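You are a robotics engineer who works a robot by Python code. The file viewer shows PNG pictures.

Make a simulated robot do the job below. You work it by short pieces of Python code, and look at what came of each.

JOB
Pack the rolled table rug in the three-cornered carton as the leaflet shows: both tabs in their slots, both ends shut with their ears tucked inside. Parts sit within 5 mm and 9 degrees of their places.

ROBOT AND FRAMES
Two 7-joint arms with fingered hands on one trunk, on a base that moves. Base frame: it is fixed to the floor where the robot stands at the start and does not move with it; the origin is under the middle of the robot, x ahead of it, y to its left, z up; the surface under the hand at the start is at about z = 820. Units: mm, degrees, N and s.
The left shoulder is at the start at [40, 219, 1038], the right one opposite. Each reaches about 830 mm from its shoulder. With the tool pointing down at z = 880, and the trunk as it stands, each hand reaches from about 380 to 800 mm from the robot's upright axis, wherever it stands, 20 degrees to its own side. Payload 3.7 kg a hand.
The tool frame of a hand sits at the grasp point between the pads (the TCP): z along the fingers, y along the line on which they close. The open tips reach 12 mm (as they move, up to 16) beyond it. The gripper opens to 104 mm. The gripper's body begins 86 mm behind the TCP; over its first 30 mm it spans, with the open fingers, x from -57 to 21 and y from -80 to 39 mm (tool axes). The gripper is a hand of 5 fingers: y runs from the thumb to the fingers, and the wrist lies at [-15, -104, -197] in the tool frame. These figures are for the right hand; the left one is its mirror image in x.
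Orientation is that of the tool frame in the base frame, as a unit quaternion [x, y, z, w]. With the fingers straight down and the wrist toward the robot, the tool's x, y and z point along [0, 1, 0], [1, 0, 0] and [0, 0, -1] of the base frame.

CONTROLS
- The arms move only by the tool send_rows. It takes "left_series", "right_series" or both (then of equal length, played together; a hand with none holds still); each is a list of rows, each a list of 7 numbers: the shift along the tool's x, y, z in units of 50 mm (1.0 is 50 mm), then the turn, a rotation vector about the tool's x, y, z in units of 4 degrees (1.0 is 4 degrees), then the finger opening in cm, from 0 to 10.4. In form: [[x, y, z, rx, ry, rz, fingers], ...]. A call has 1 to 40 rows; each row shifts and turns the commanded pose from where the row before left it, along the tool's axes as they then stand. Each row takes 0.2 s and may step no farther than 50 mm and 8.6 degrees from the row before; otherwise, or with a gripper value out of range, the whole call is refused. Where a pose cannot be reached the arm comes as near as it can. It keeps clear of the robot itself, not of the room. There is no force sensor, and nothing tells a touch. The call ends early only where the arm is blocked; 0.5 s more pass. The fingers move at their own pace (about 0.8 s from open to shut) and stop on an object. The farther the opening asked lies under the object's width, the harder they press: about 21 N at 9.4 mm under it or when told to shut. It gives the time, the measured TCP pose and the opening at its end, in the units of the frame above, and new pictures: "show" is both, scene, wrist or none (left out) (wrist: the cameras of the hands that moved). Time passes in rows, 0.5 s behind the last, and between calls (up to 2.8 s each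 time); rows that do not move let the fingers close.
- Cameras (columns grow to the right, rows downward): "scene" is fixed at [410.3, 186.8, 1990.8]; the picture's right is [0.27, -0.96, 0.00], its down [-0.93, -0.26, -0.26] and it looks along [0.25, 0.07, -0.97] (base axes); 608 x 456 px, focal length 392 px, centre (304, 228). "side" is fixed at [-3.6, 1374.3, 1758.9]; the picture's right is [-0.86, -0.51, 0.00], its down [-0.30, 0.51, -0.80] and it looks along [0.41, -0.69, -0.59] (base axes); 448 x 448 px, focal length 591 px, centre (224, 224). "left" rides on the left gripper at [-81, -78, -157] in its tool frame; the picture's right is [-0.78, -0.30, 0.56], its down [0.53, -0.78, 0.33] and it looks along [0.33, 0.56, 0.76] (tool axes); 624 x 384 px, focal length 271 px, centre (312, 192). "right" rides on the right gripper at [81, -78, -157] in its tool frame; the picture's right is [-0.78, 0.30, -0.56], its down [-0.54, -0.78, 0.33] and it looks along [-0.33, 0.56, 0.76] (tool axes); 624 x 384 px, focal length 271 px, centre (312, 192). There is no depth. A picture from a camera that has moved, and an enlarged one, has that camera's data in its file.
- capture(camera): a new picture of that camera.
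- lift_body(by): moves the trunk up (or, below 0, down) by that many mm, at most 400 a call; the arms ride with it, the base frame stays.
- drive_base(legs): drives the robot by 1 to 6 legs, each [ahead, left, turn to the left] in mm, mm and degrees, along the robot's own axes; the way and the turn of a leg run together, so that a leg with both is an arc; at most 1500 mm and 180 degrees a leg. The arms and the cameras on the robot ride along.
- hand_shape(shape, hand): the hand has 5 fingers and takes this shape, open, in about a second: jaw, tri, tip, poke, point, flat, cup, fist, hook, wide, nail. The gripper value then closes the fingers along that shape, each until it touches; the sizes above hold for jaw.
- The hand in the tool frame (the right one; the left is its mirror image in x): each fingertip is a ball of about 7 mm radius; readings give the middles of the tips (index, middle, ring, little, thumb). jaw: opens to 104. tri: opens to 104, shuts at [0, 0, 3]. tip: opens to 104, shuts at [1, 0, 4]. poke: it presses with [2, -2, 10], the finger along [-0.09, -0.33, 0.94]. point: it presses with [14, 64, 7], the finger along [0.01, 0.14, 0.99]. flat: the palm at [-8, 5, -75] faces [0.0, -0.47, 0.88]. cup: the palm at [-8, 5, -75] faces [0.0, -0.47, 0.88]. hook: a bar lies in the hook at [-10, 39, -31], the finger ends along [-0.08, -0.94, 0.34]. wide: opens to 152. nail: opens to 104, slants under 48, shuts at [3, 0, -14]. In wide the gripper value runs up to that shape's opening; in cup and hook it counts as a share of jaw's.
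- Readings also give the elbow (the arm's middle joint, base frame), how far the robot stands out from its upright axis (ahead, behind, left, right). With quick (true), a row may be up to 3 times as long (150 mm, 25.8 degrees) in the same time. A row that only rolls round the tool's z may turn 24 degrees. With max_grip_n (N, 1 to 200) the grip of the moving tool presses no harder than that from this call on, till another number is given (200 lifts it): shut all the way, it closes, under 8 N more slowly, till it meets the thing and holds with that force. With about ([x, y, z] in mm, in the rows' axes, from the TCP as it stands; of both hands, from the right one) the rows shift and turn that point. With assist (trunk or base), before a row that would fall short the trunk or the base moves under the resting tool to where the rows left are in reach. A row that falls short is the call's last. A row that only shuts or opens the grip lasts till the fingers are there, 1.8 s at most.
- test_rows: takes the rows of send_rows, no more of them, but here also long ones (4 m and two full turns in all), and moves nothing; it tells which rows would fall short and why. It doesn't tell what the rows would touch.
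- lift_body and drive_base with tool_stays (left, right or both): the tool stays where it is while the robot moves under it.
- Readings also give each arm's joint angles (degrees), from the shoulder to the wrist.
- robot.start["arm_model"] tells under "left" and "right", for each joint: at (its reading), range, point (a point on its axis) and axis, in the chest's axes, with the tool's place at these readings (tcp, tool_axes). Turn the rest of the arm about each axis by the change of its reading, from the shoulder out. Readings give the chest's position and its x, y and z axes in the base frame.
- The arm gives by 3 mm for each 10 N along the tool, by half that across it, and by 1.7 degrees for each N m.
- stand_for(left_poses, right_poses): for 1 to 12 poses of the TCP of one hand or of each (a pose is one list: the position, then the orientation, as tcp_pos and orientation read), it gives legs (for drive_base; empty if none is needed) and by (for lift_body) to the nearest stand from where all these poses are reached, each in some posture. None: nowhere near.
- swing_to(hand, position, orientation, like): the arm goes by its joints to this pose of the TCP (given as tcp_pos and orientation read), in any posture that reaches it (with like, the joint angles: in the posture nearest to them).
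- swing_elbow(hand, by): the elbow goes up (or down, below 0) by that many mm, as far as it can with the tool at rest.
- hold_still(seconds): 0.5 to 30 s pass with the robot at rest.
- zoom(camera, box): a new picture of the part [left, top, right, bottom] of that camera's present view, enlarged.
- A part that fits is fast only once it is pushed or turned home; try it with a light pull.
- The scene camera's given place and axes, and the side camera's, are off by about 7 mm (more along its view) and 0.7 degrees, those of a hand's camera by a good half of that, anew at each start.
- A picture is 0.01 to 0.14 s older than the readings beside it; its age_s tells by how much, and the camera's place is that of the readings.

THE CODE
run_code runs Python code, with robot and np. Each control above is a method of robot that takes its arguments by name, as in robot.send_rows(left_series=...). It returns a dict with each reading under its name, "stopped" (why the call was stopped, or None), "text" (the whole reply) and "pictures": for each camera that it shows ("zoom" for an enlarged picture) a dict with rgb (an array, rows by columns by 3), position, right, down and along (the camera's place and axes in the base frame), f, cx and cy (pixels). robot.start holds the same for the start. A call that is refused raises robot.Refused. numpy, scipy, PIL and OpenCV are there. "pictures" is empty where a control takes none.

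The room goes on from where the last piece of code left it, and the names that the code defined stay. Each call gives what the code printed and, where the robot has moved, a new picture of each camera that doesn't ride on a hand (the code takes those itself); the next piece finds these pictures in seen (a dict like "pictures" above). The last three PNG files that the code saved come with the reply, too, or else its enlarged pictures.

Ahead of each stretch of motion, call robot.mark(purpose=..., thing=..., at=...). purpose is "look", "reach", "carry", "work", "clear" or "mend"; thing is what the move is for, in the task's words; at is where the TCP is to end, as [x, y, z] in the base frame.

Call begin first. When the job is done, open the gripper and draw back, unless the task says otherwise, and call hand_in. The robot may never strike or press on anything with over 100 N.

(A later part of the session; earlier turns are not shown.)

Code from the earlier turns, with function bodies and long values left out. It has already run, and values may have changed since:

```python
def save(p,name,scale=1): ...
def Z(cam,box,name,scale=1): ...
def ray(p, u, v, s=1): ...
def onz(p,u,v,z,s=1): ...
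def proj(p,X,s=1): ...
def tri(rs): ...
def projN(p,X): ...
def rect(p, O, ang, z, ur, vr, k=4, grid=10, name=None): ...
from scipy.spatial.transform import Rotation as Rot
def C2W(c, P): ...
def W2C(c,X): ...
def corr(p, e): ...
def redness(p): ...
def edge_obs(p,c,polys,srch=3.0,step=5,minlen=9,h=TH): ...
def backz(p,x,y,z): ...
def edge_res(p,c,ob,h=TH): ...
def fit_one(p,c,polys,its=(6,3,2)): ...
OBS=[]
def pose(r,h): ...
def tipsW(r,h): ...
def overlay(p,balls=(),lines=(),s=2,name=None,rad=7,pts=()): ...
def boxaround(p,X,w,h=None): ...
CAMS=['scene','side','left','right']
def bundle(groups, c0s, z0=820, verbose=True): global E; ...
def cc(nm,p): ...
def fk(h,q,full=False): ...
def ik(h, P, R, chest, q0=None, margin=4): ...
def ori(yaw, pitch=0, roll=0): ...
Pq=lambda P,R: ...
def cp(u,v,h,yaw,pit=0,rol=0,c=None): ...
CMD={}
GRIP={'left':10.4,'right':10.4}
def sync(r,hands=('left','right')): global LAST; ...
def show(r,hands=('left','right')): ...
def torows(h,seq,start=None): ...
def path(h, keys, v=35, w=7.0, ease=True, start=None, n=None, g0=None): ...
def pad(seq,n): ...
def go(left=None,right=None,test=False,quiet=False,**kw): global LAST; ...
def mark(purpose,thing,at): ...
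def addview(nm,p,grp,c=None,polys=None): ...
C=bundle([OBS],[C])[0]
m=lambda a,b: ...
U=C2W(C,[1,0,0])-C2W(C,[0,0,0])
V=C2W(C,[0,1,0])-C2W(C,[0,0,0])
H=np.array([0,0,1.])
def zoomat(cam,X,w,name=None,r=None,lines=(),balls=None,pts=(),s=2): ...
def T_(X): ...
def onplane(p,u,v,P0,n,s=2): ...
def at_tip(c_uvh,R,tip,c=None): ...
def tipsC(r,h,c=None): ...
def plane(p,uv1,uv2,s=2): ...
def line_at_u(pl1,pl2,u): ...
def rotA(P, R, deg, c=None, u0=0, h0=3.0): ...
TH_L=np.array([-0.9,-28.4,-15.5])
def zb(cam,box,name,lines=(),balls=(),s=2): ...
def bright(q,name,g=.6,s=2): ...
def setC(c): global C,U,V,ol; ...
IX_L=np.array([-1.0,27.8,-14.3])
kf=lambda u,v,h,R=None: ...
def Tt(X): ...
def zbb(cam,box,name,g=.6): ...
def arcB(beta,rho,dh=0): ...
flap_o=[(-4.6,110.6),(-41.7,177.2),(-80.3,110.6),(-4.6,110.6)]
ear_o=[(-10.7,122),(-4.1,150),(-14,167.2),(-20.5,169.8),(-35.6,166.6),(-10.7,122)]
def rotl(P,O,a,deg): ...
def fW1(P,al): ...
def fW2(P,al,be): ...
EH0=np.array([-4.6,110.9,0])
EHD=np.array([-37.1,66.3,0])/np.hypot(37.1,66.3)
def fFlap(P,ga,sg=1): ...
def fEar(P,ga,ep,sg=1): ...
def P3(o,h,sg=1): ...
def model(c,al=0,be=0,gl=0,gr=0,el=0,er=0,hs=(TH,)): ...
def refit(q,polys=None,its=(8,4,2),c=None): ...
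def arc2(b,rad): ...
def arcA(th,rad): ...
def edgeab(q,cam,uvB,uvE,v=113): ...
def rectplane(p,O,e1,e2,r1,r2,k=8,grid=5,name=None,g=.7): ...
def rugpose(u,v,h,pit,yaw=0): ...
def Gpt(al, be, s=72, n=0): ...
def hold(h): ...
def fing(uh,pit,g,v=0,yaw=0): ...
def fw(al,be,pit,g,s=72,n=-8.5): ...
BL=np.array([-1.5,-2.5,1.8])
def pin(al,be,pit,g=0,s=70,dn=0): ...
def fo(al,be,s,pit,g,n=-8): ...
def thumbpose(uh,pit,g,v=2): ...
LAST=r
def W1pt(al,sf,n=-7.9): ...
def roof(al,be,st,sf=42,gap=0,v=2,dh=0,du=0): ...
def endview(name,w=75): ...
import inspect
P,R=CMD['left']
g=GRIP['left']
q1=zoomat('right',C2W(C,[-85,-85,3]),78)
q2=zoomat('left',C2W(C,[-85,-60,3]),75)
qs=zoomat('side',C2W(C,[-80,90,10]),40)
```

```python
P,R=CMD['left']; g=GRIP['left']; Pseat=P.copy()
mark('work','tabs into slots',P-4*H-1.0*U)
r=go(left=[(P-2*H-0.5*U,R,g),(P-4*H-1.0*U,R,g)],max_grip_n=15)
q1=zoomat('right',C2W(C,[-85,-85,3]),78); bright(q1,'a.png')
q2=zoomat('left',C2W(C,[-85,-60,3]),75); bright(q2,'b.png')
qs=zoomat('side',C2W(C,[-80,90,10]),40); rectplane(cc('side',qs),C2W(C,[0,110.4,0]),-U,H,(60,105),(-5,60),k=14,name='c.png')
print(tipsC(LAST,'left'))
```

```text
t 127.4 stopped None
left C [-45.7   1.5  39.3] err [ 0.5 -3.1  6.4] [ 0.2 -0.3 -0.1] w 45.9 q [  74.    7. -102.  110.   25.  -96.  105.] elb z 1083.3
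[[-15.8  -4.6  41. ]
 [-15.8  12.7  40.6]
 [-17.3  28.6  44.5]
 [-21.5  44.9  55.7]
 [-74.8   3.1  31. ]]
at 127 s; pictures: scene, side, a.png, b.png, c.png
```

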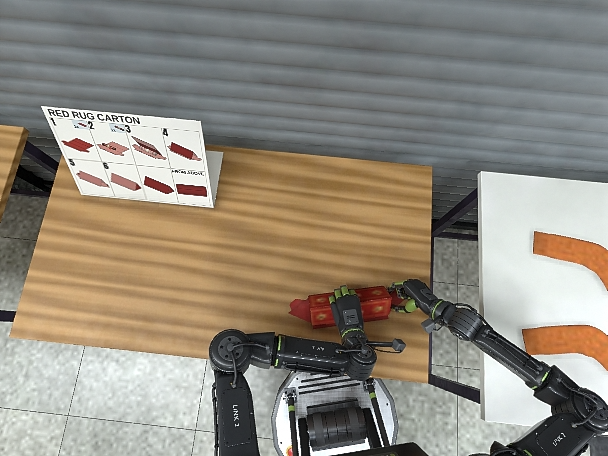

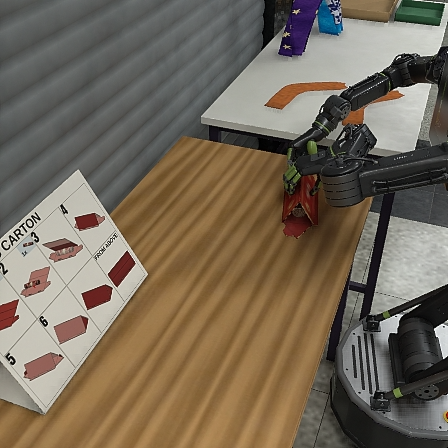

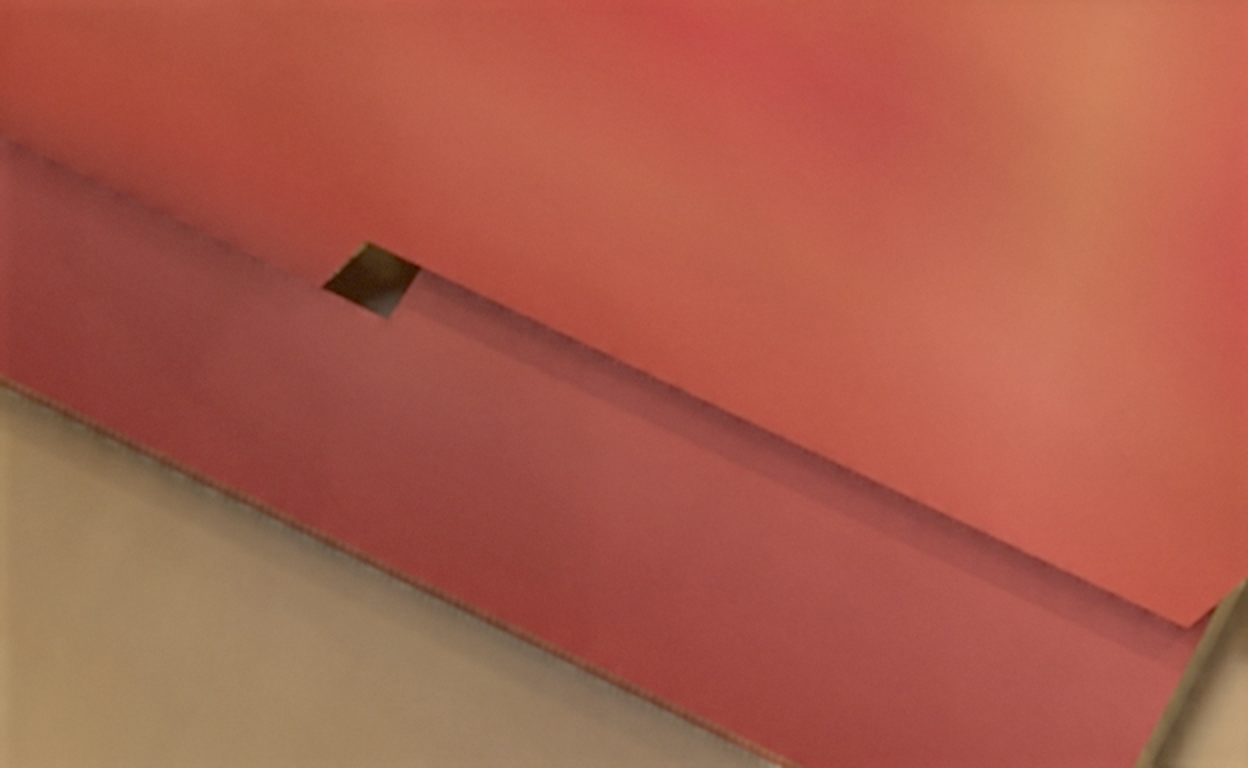

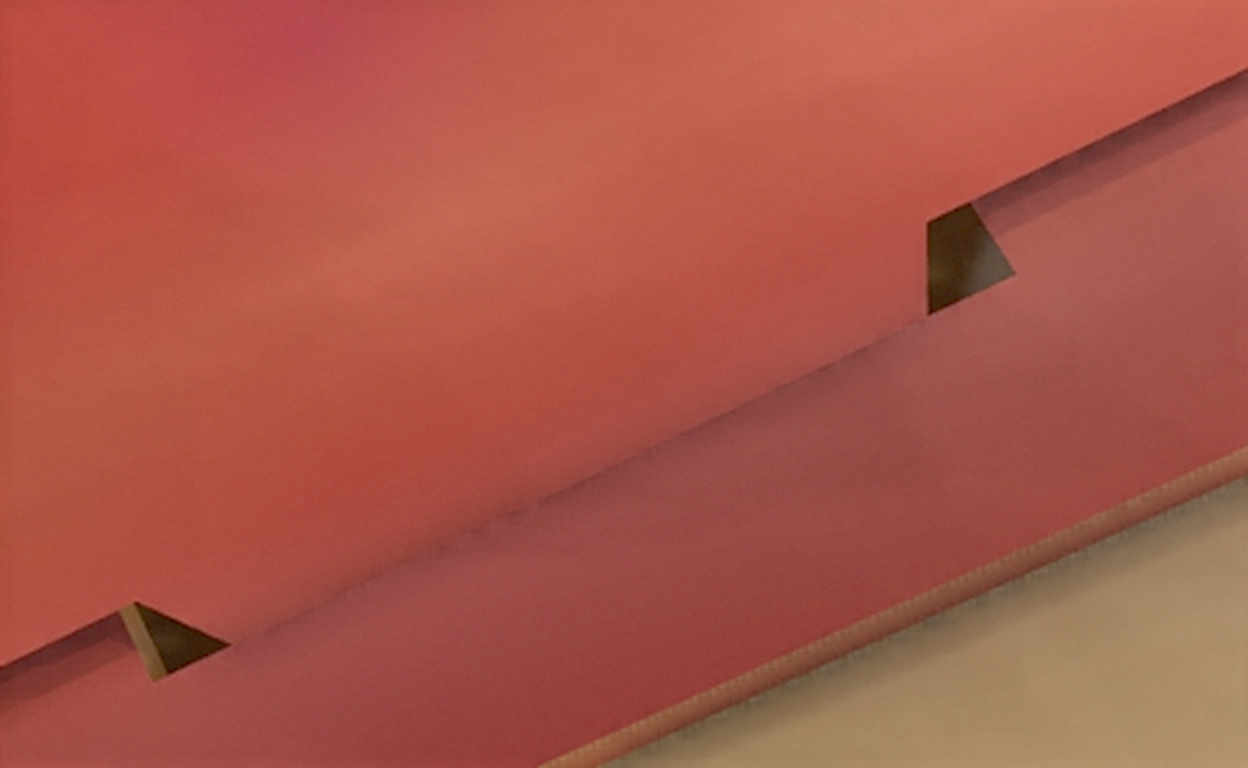

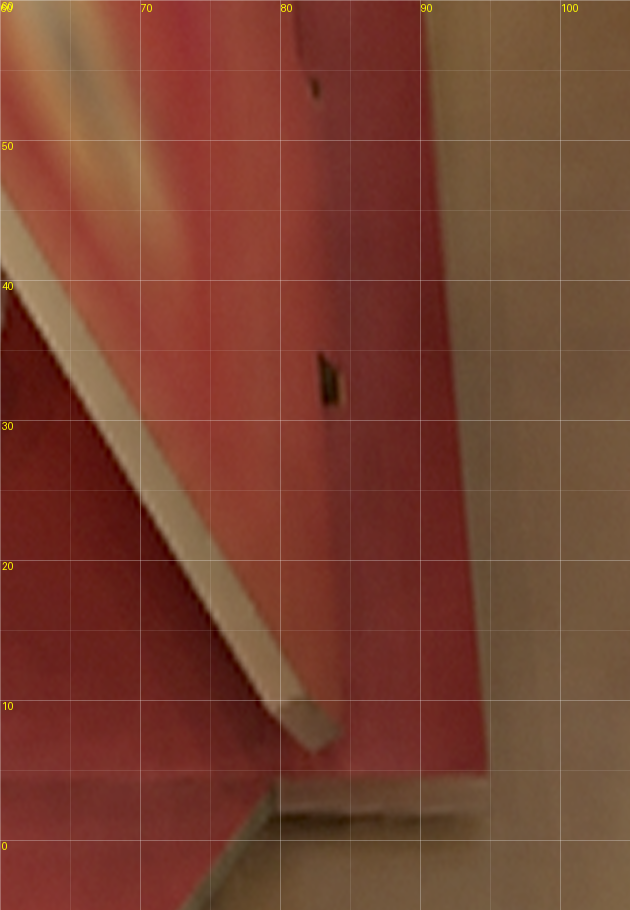

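```python
P,R=CMD['left']; g=GRIP['left']
Pt=Pseat+6*H+0.3*U
mark('clear','front wall, check that the tabs hold',Pt)
r=go(left=path('left',[(Pt,R,g)],v=3.5,ease=False))
q1=zoomat('right',C2W(C,[-85,-85,3]),78); bright(q1,'a.png')
q=zoomat('left',C2W(C,[-85,-20,3]),300,'b.png')
endview('c.png')
print(tipsC(LAST,'left'))
```

```text
t 128.5 stopped None
left C [-46.2   3.   44.6] err [-1.8 -2.4  1.7] [ 0.1  0.1 -0.2] w 43.8 q [  76.    8. -102.  111.   27.  -96.  105.] elb z 1087.3
[[-17.6  -3.1  45.4]
 [-16.3  14.2  45.7]
 [-18.7  30.1  50.1]
 [-21.8  46.4  61. ]
 [-74.5   3.6  36.7]]
at 128 s; pictures: scene, side, a.png, b.png, c.png
```

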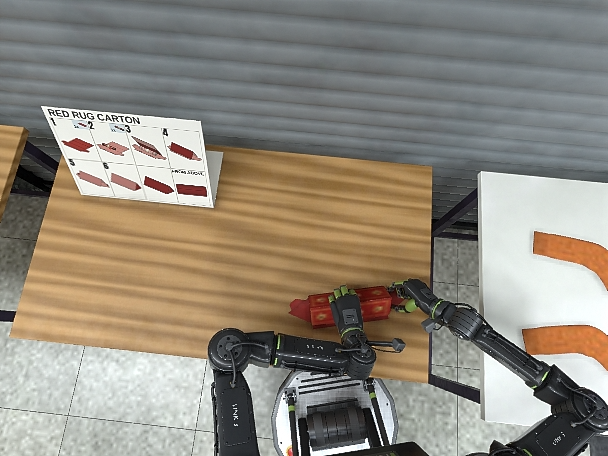

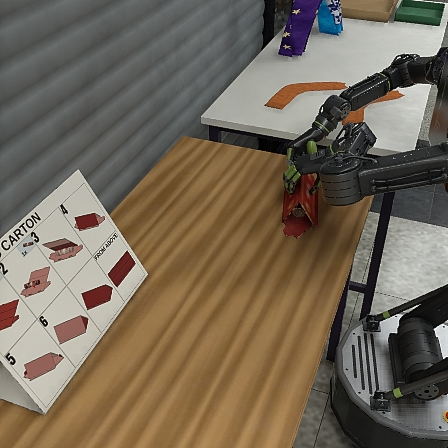

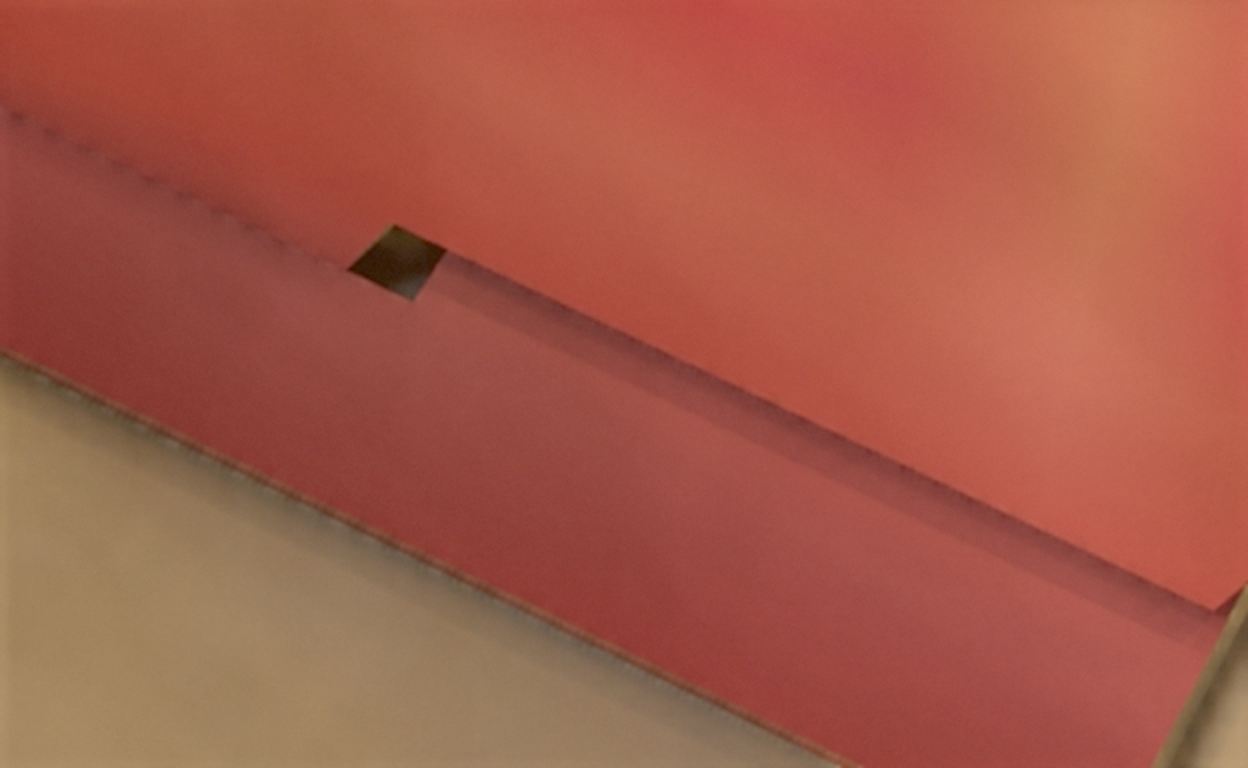

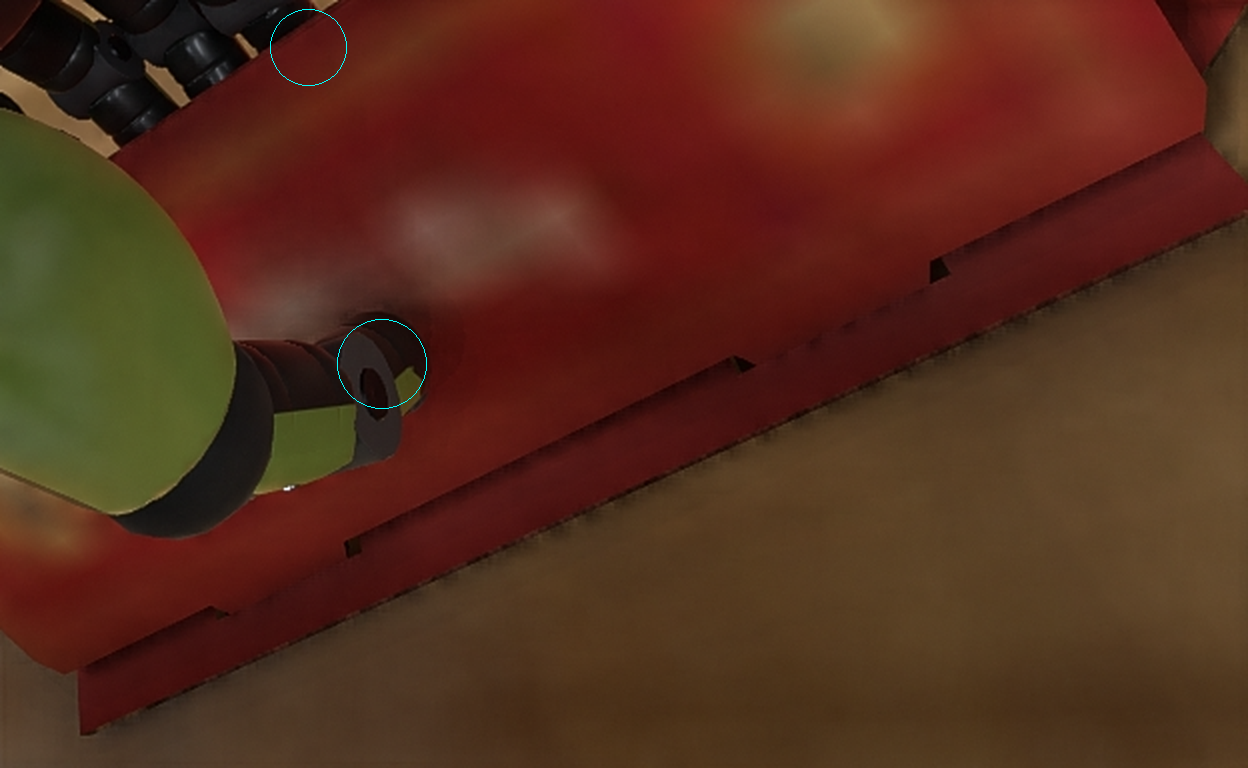

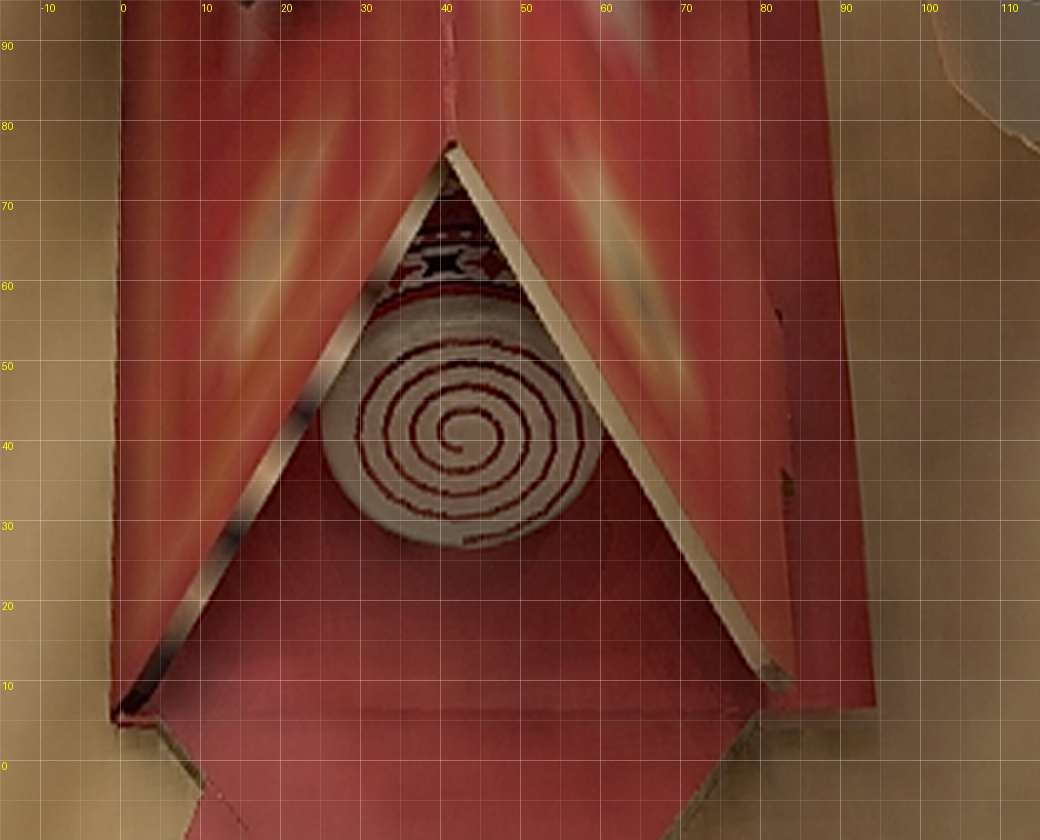

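```python
q=robot.zoom(camera='scene',box=[70,160,212,210])['pictures']['zoom']; bright(q,'a.png')
q=robot.zoom(camera='side',box=[10,240,150,400])['pictures']['zoom']; bright(q,'b.png')
q=zoomat('side',C2W(C,[-40,140,10]),90); overlay(cc('side',q),[],model(C,119.2,120),name='c.png')
print(flap_o,ear_o,EH0,EHD, TH_L, IX_L)
```

```text
[(-4.6, 110.6), (-41.7, 177.2), (-80.3, 110.6), (-4.6, 110.6)] [(-10.7, 122), (-4.1, 150), (-14, 167.2), (-20.5, 169.8), (-35.6, 166.6), (-10.7, 122)] [ -4.6 110.9   0. ] [-0.5  0.9  0. ] [ -0.9 -28.4 -15.5] [ -1.   27.8 -14.3]
at 128 s; pictures: a.png, b.png, c.png
```

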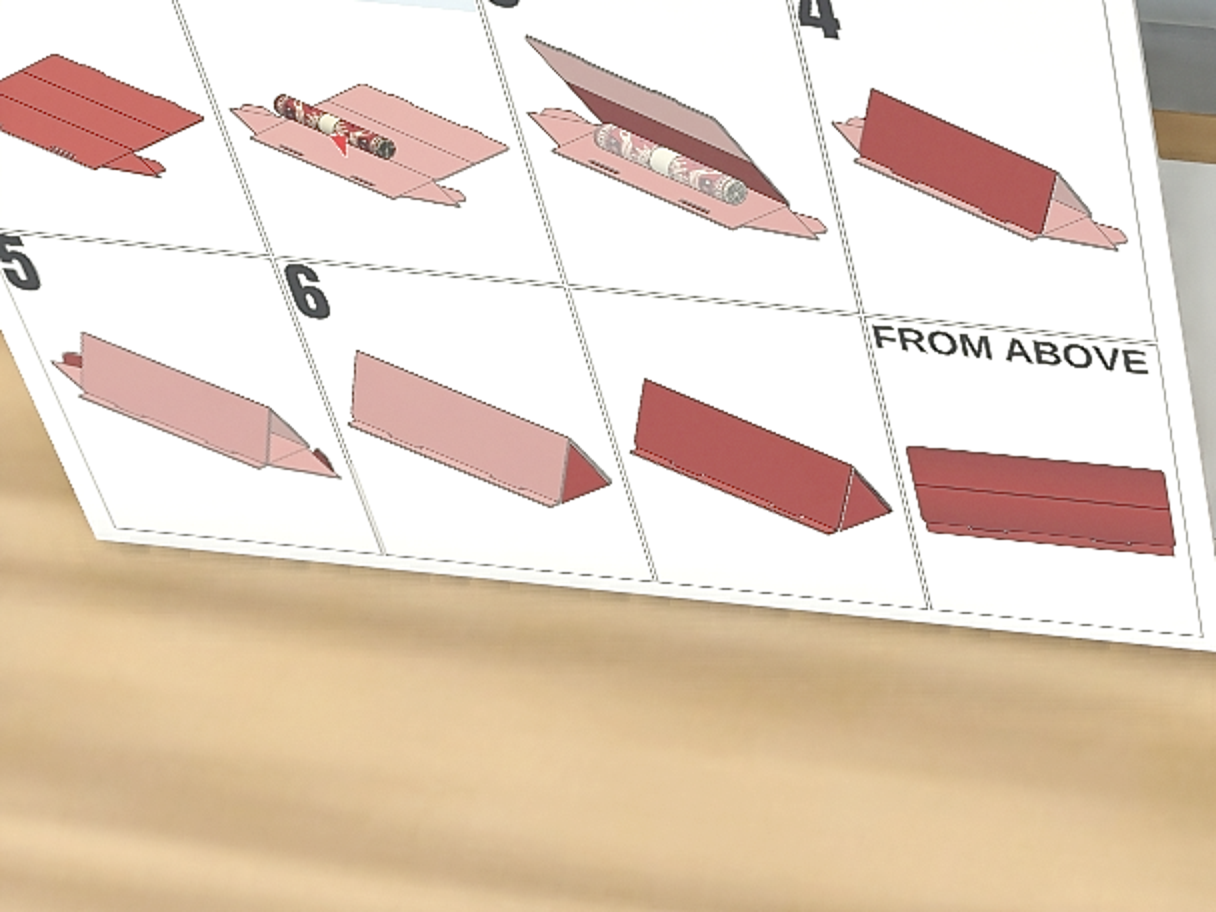

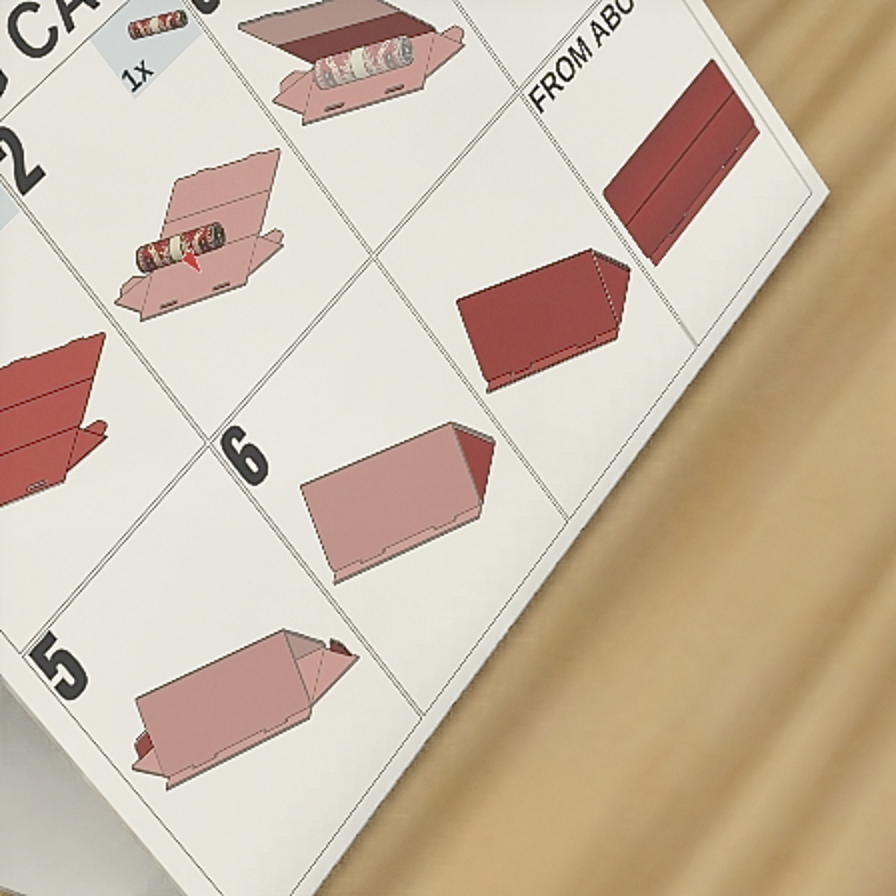

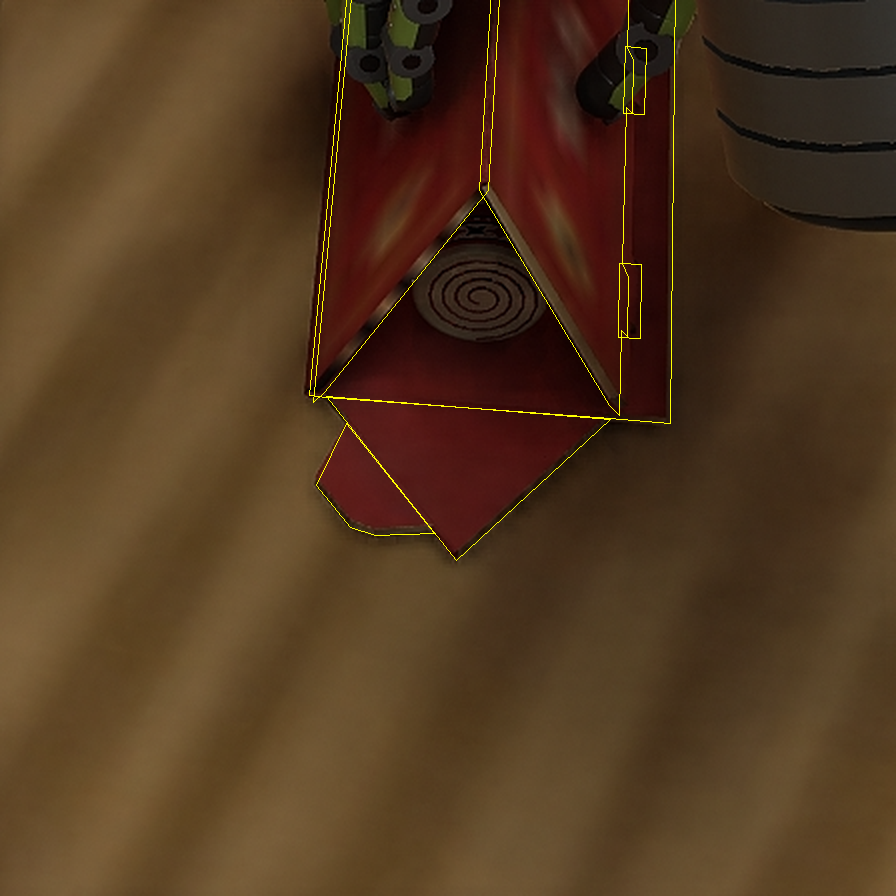

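```python
ED=np.array([-35.6+10.7,166.6-122]); ED/=np.linalg.norm(ED); EN=np.array([ED[1],-ED[0]]); EY=np.degrees(np.arctan2(EN[1],EN[0])); print(ED,EN,EY)
def E(s,n,h,sg=1):
    p=np.array([-10.7,122])+s*ED+n*EN; return np.array([p[0],sg*p[1],h])
def toE(X,sg=1):
    X=np.atleast_2d(X); p=X[:,:2]*[1,sg]-[-10.7,122]; return np.c_[p@ED,p@EN,X[:,2]]
BIAS={'left':np.array(BL,float),'right':np.array([-.5,.5,.5])}
def pinch(th,ix,sg=1,s=33,zt=-14.8,off=14.2):
    # thumb and index ball centres (n,h) in the ear's frame
    th=np.array(th,float); ix=np.array(ix,float); d=ix-th; L=np.linalg.norm(d); pit=np.degrees(np.arctan2(-d[1],d[0]))
    R=ori(C[2]+sg*EY,pit); m=(th+ix)/2; hnd='left' if sg>0 else 'right'
    return C2W(C,E(s,m[0],m[1],sg)-BIAS[hnd])-R@np.array([-sg*1.0,0,zt]),R,(L-off)/10
P0,R0=CMD['left']
hov=pinch((-22,62),(30,60),s=45)
k=[(P0+45*H,R0,8.0),(C2W(C,[-36,70,100]),ori(C[2]+15,3),10.4),(hov[0],hov[1],10.4)]
print(W2C(C,hov[0]))
seq=path('left',k,v=40)
for a in [pinch((-28,10),(27,6.5)),pinch((-28,9.3),(9,25))]:
    seq+=path('left',[a],start=seq[-1][:2],g0=seq[-1][2])
r=go(left=seq,test=True)
for a in [hov,pinch((-28,10),(27,6.5)),pinch((-28,9.3),(9,25))]:
    print(ik('left',a[0],a[1],q0=LAST['left']['joints'] if 'left' in LAST and 'joints' in LAST['left'] else None) if False else '')
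```

```text
[-0.5  0.9] [0.9 0.5] 29.17444677934421
[-28.6 166.3  44.4]
19 rows: every row is in reach
left fingertips at the last pose, as now bent (base frame): [[496.0, 247.0, 833.0], [483.0, 258.0, 833.0], [468.0, 265.0, 836.0], [452.0, 271.0, 847.0], [458.0, 208.0, 811.0]]



at 128 s; pictures: scene, side
```

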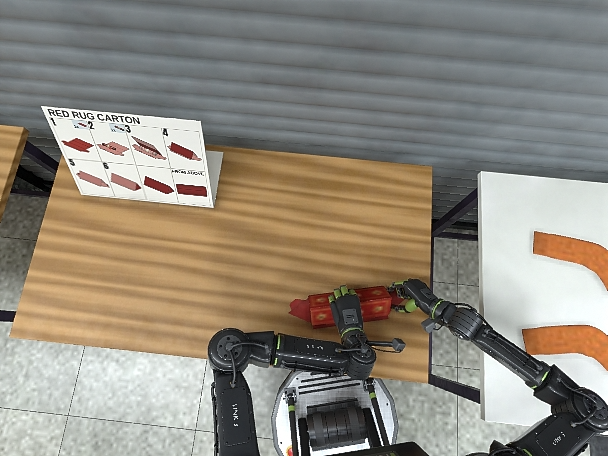

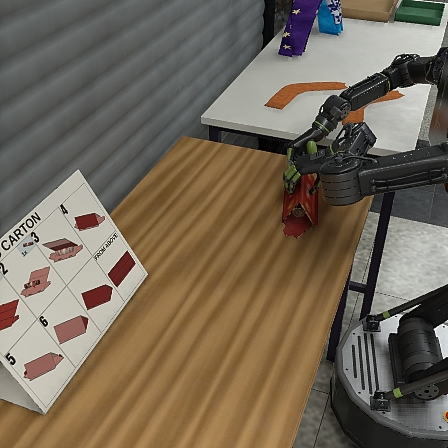

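```python
P0,R0=CMD['left']
mark('clear','carton roof',P0+14*H+4*V)
r=go(left=path('left',[(P0+3*H,R0,5.0),(P0+14*H+4*V,R0,6.6)],v=5,ease=False))
q1=zoomat('right',C2W(C,[-85,-85,3]),78); bright(q1,'a.png')
endview('c.png')
```

```text
t 129.6 stopped None
left C [-46.6   6.5  57.4] err [-2.  -3.   0.5] [ 0.2  0.3 -0.1] w 64.9 q [  77.    8. -100.  113.   29.  -97.  104.] elb z 1093.5
Traceback (most recent call last):
  File "code80", line 4, in <module>
    q1=zoomat('right',C2W(C,[-85,-85,3]),78); bright(q1,'a.png')
  File "code25", line 7, in zoomat
    q=robot.zoom(camera=cam,box=boxaround(cc(cam,p0),X,w))['pictures']['zoom']
                                          ~~^^^^^^^^
  File "code11", line 35, in cc
    def cc(nm,p): return corr(p,E[nm])
                                ~^^^^
TypeError: 'function' object is not subscriptable
at 130 s; pictures: scene, side
```

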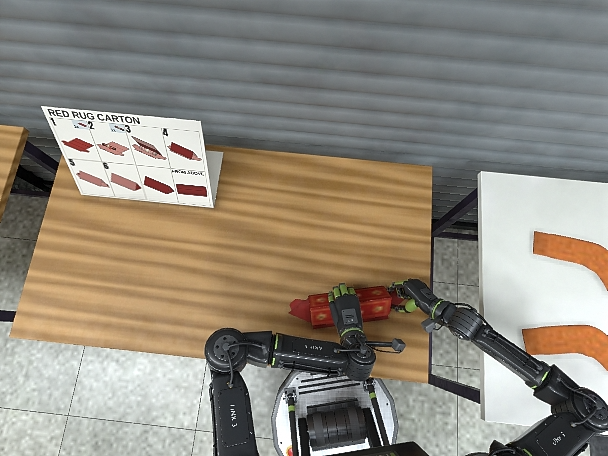

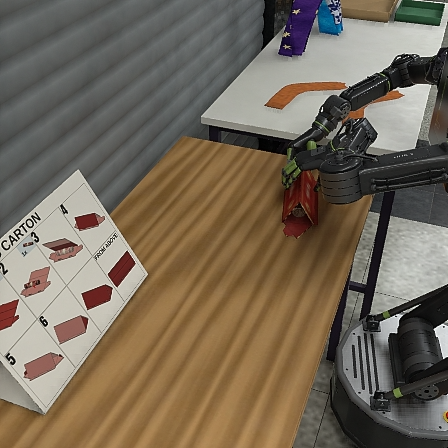

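```python
Ef=E
import linecache,re,gc
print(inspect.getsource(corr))
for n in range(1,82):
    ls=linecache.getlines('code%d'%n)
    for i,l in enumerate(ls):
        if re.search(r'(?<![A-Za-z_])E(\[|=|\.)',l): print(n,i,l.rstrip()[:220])
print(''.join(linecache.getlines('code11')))
for o in gc.get_objects():
    if isinstance(o,dict) and set(o.keys())>= {'scene','side','left','right'} and not isinstance(o['scene'],dict): print(o)
```

```text
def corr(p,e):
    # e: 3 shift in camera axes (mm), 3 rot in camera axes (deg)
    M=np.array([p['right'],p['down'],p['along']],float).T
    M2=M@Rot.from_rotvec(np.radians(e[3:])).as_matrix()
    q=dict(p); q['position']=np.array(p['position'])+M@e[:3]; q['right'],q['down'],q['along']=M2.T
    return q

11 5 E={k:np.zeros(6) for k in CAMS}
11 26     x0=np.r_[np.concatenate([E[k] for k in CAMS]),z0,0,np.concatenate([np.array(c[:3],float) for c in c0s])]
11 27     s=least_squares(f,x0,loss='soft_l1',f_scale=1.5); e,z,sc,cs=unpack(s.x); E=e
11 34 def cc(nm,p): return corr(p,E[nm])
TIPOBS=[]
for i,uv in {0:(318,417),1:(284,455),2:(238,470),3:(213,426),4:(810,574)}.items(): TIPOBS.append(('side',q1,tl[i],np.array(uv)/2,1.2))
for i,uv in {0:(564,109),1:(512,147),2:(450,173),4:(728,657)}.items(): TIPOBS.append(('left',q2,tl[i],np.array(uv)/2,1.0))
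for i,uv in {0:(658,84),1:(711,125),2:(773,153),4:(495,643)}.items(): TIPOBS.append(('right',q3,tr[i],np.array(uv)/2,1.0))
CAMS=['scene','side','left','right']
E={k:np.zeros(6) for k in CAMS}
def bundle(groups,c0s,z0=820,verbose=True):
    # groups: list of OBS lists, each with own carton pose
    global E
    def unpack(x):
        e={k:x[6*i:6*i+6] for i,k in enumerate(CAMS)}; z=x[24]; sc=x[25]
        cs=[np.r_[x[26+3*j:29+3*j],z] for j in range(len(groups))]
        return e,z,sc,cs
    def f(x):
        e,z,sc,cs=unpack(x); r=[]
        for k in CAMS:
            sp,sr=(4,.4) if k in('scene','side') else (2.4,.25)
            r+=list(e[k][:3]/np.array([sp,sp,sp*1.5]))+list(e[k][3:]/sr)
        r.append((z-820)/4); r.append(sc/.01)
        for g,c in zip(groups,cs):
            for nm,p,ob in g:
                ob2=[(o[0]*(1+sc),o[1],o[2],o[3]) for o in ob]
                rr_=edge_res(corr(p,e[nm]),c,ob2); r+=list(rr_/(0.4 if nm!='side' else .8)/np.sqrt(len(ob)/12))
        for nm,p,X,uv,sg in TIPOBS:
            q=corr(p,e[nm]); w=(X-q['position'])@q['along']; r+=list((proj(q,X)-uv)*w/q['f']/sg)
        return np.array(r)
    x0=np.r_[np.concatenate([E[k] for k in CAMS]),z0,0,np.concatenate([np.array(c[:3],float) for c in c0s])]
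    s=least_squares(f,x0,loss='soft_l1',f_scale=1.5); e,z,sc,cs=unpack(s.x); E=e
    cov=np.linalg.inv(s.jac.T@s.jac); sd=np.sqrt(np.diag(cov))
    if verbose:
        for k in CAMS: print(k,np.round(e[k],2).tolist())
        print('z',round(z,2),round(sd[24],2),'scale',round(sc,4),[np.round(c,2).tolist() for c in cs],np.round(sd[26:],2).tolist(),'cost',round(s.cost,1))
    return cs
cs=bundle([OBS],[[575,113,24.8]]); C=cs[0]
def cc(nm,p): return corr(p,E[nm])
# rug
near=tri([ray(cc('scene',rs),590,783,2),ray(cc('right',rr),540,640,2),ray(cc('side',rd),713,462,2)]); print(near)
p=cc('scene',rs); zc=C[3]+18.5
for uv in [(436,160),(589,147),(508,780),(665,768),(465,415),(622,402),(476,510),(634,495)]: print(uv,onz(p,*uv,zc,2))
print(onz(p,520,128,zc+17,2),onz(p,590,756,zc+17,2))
at 130 s; pictures: none, as the robot has not moved
```

```python
E={k:np.zeros(6) for k in CAMS}
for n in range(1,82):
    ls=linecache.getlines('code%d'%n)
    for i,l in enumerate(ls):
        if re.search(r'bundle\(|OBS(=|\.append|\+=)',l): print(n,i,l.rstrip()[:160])
try:
    cs_=bundle([OBS],[[575,113,24.8]])
except Exception as e: print('fail',e)
# cross-check with stored corrected pictures
pics={k:v for k,v in list(globals().items()) if isinstance(v,dict) and 'position' in v and 'rgb' in v}
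for a,pa in pics.items():
    for b,pb in pics.items():
        if a<b and pa['rgb'] is pb['rgb'] and not np.allclose(pa['position'],pb['position']):
            M=np.array([pa['right'],pa['down'],pa['along']],float).T; M2=np.array([pb['right'],pb['down'],pb['along']],float).T
            print(a,b,np.round(M.T@(np.array(pb['position'])-pa['position']),2).tolist(),np.round(np.degrees(Rot.from_matrix(M.T@M2).as_rotvec()),2).tolist())
```

```text
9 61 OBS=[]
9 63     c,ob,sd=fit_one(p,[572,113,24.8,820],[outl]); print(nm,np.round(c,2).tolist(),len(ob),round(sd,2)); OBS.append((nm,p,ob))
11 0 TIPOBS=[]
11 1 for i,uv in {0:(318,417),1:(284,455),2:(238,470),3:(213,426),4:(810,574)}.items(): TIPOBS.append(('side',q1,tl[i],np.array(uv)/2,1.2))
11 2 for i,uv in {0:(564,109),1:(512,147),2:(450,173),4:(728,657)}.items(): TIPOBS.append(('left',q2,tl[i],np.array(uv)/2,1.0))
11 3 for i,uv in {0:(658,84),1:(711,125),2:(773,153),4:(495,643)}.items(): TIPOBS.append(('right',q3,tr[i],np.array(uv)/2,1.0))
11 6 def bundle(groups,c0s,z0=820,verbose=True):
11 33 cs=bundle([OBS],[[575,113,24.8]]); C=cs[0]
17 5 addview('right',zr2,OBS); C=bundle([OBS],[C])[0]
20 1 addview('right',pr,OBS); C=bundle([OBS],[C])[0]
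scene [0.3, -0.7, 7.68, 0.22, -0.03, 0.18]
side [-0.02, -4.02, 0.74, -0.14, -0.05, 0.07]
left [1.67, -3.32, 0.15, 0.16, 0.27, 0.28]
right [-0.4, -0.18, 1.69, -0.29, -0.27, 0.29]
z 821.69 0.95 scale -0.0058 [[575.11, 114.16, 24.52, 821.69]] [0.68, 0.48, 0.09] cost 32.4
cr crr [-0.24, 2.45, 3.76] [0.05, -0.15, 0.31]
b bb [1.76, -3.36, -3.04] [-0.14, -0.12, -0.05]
at 130 s; pictures: none, as the robot has not moved
```

```python
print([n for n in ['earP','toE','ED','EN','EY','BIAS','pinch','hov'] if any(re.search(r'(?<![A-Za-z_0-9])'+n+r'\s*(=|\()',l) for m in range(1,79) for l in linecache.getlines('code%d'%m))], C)
earP=Ef
def pinch(th,ix,sg=1,s=33,zt=-14.8,off=14.2):
    th=np.array(th,float); ix=np.array(ix,float); d=ix-th; L=np.linalg.norm(d); pit=np.degrees(np.arctan2(-d[1],d[0]))
    R=ori(C[2]+sg*EY,pit); m=(th+ix)/2; hnd='left' if sg>0 else 'right'
    return C2W(C,earP(s,m[0],m[1],sg)-BIAS[hnd])-R@np.array([-sg*1.0,0,zt]),R,(L-off)/10
q1=zoomat('right',C2W(C,[-85,-85,3]),78); bright(q1,'a.png')
q=zoomat('left',C2W(C,[-85,-20,3]),300,'b.png')
endview('c.png')
```

```text
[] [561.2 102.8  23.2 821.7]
at 130 s; pictures: a.png, b.png, c.png
```

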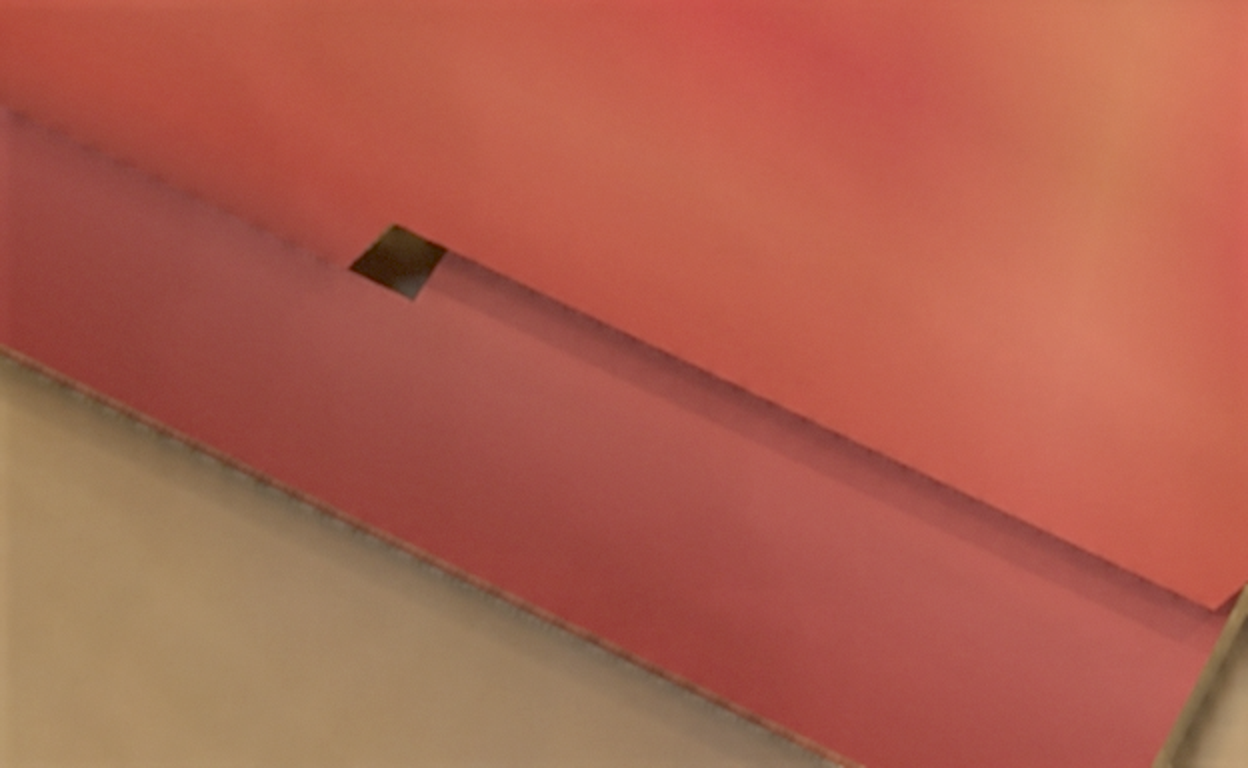

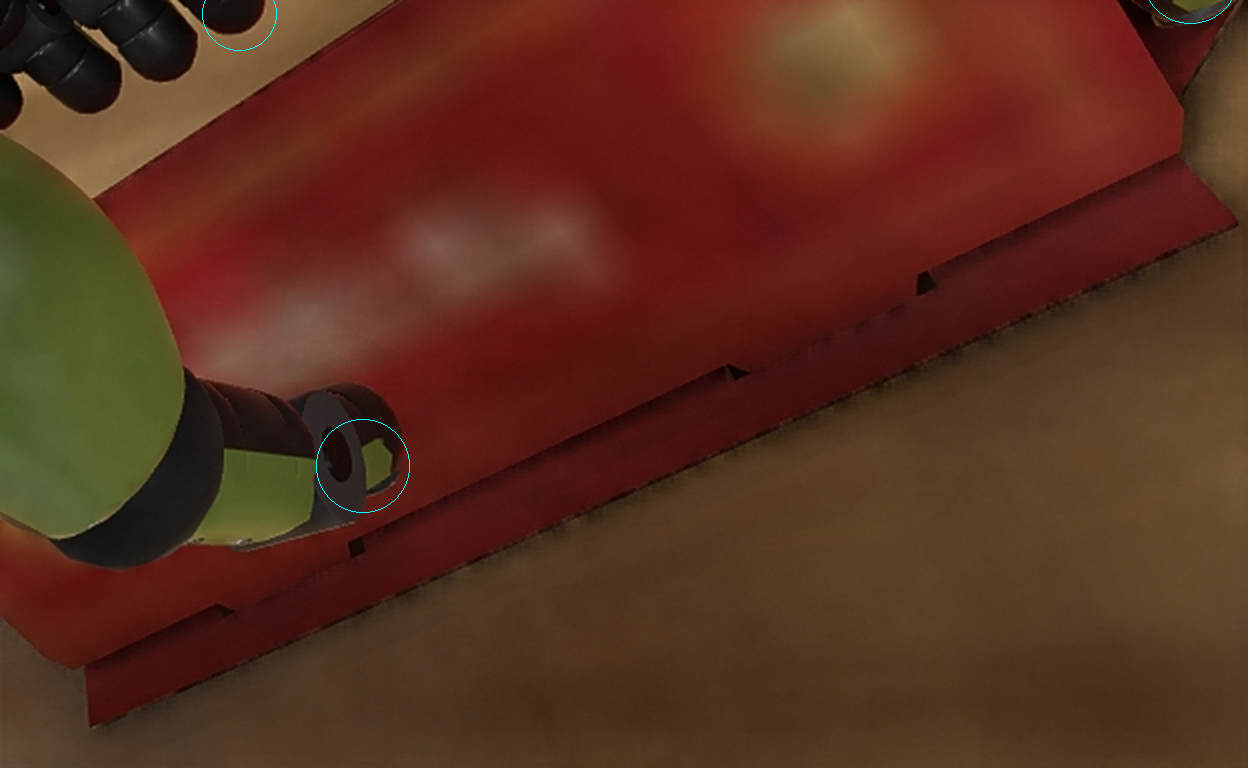

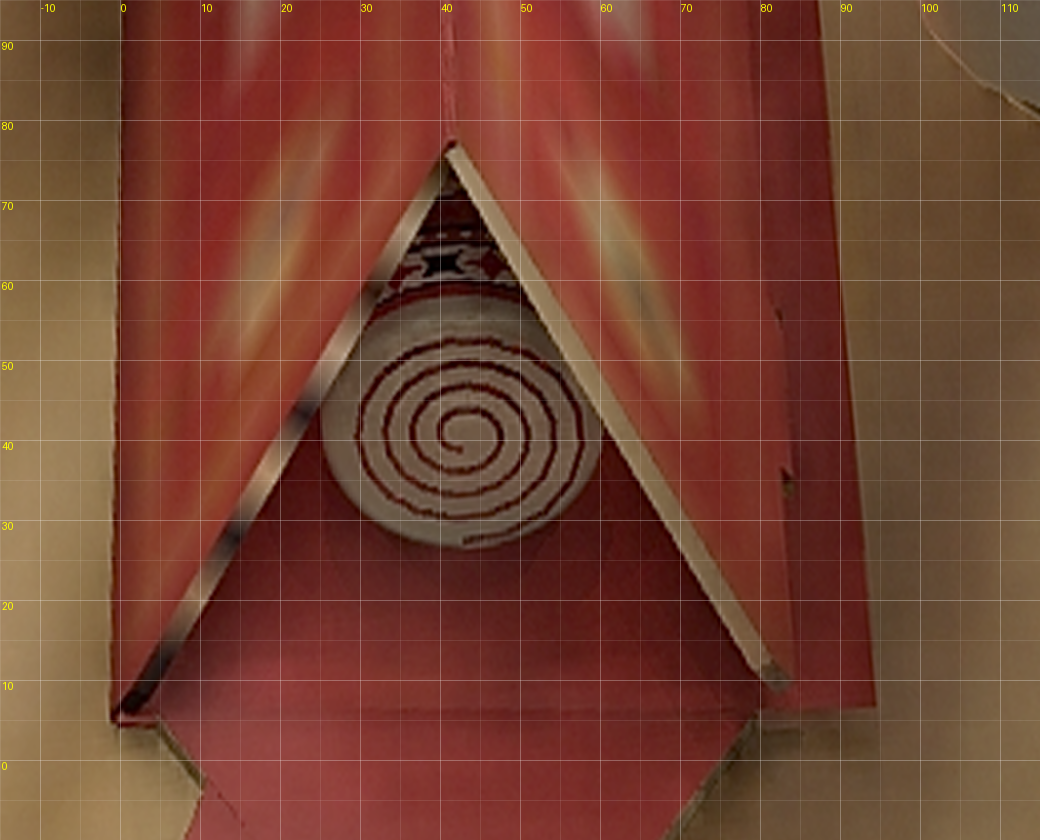

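```python
P0,R0=CMD['left']
Rn=ori(C[2]+EY,3.5)
Ph=C2W(C,earP(38,0,42))
k=[(C2W(C,[-40,70,68]),ori(C[2]+10,5),9.5),(C2W(C,[-31,135,62]),ori(C[2]+24,4),10.4),(Ph,Rn,10.4)]
mark('reach','left ear',pinch((-28,10),(28,6.5))[0])
r=go(left=path('left',k,v=40))
r=robot.hand_shape(shape='nail',hand='left'); LAST=r; GRIP['left']=10.4
a=pinch((-28,16.2),(28.5,12.7))
r=go(left=path('left',[a],v=9,n=6)+[a],max_grip_n=15)
print(toE(tipsC(r,'left')))
P,R=pose(r,'left'); print((tipsW(r,'left')-P)@R)
q=zoomat('left',C2W(C,earP(33,0,5)),150,'a.png',lines=model(C,119.2,120))
q=zoomat('side',C2W(C,[-35,140,20]),70,'b.png',lines=model(C,119.2,120))
```

```text
t 131.6 stopped None
left C [-31.8 152.3  43.2] err [-1.2 -3.7  1.2] [0.  0.1 0. ] w 101.8 q [  73.   28.  -91.  115.   42. -102.  113.] elb z 1084.3
t 134.4 stopped None
left C [-27.9 151.3  -2.3] err [-0.4 -3.  -0.2] [ 0.  -0.   0.1] w 43.8 q [ 70.  27. -95. 111.  37. -98. 114.] elb z 1065.2
[[ 33.2  28.5   9.7]
 [ 42.6  -2.5  45.2]
 [ 59.2  -3.9  53.1]
 [ 69.7  -5.3  60.3]
 [ 33.5 -29.6  14.3]]
[[ -0.7  28.4 -13.8]
 [  8.7  -4.7 -47.3]
 [ 25.3  -6.5 -55.1]
 [ 35.8  -8.4 -62.2]
 [ -0.4 -29.8 -14.8]]
at 134 s; pictures: scene, side, a.png, b.png
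```

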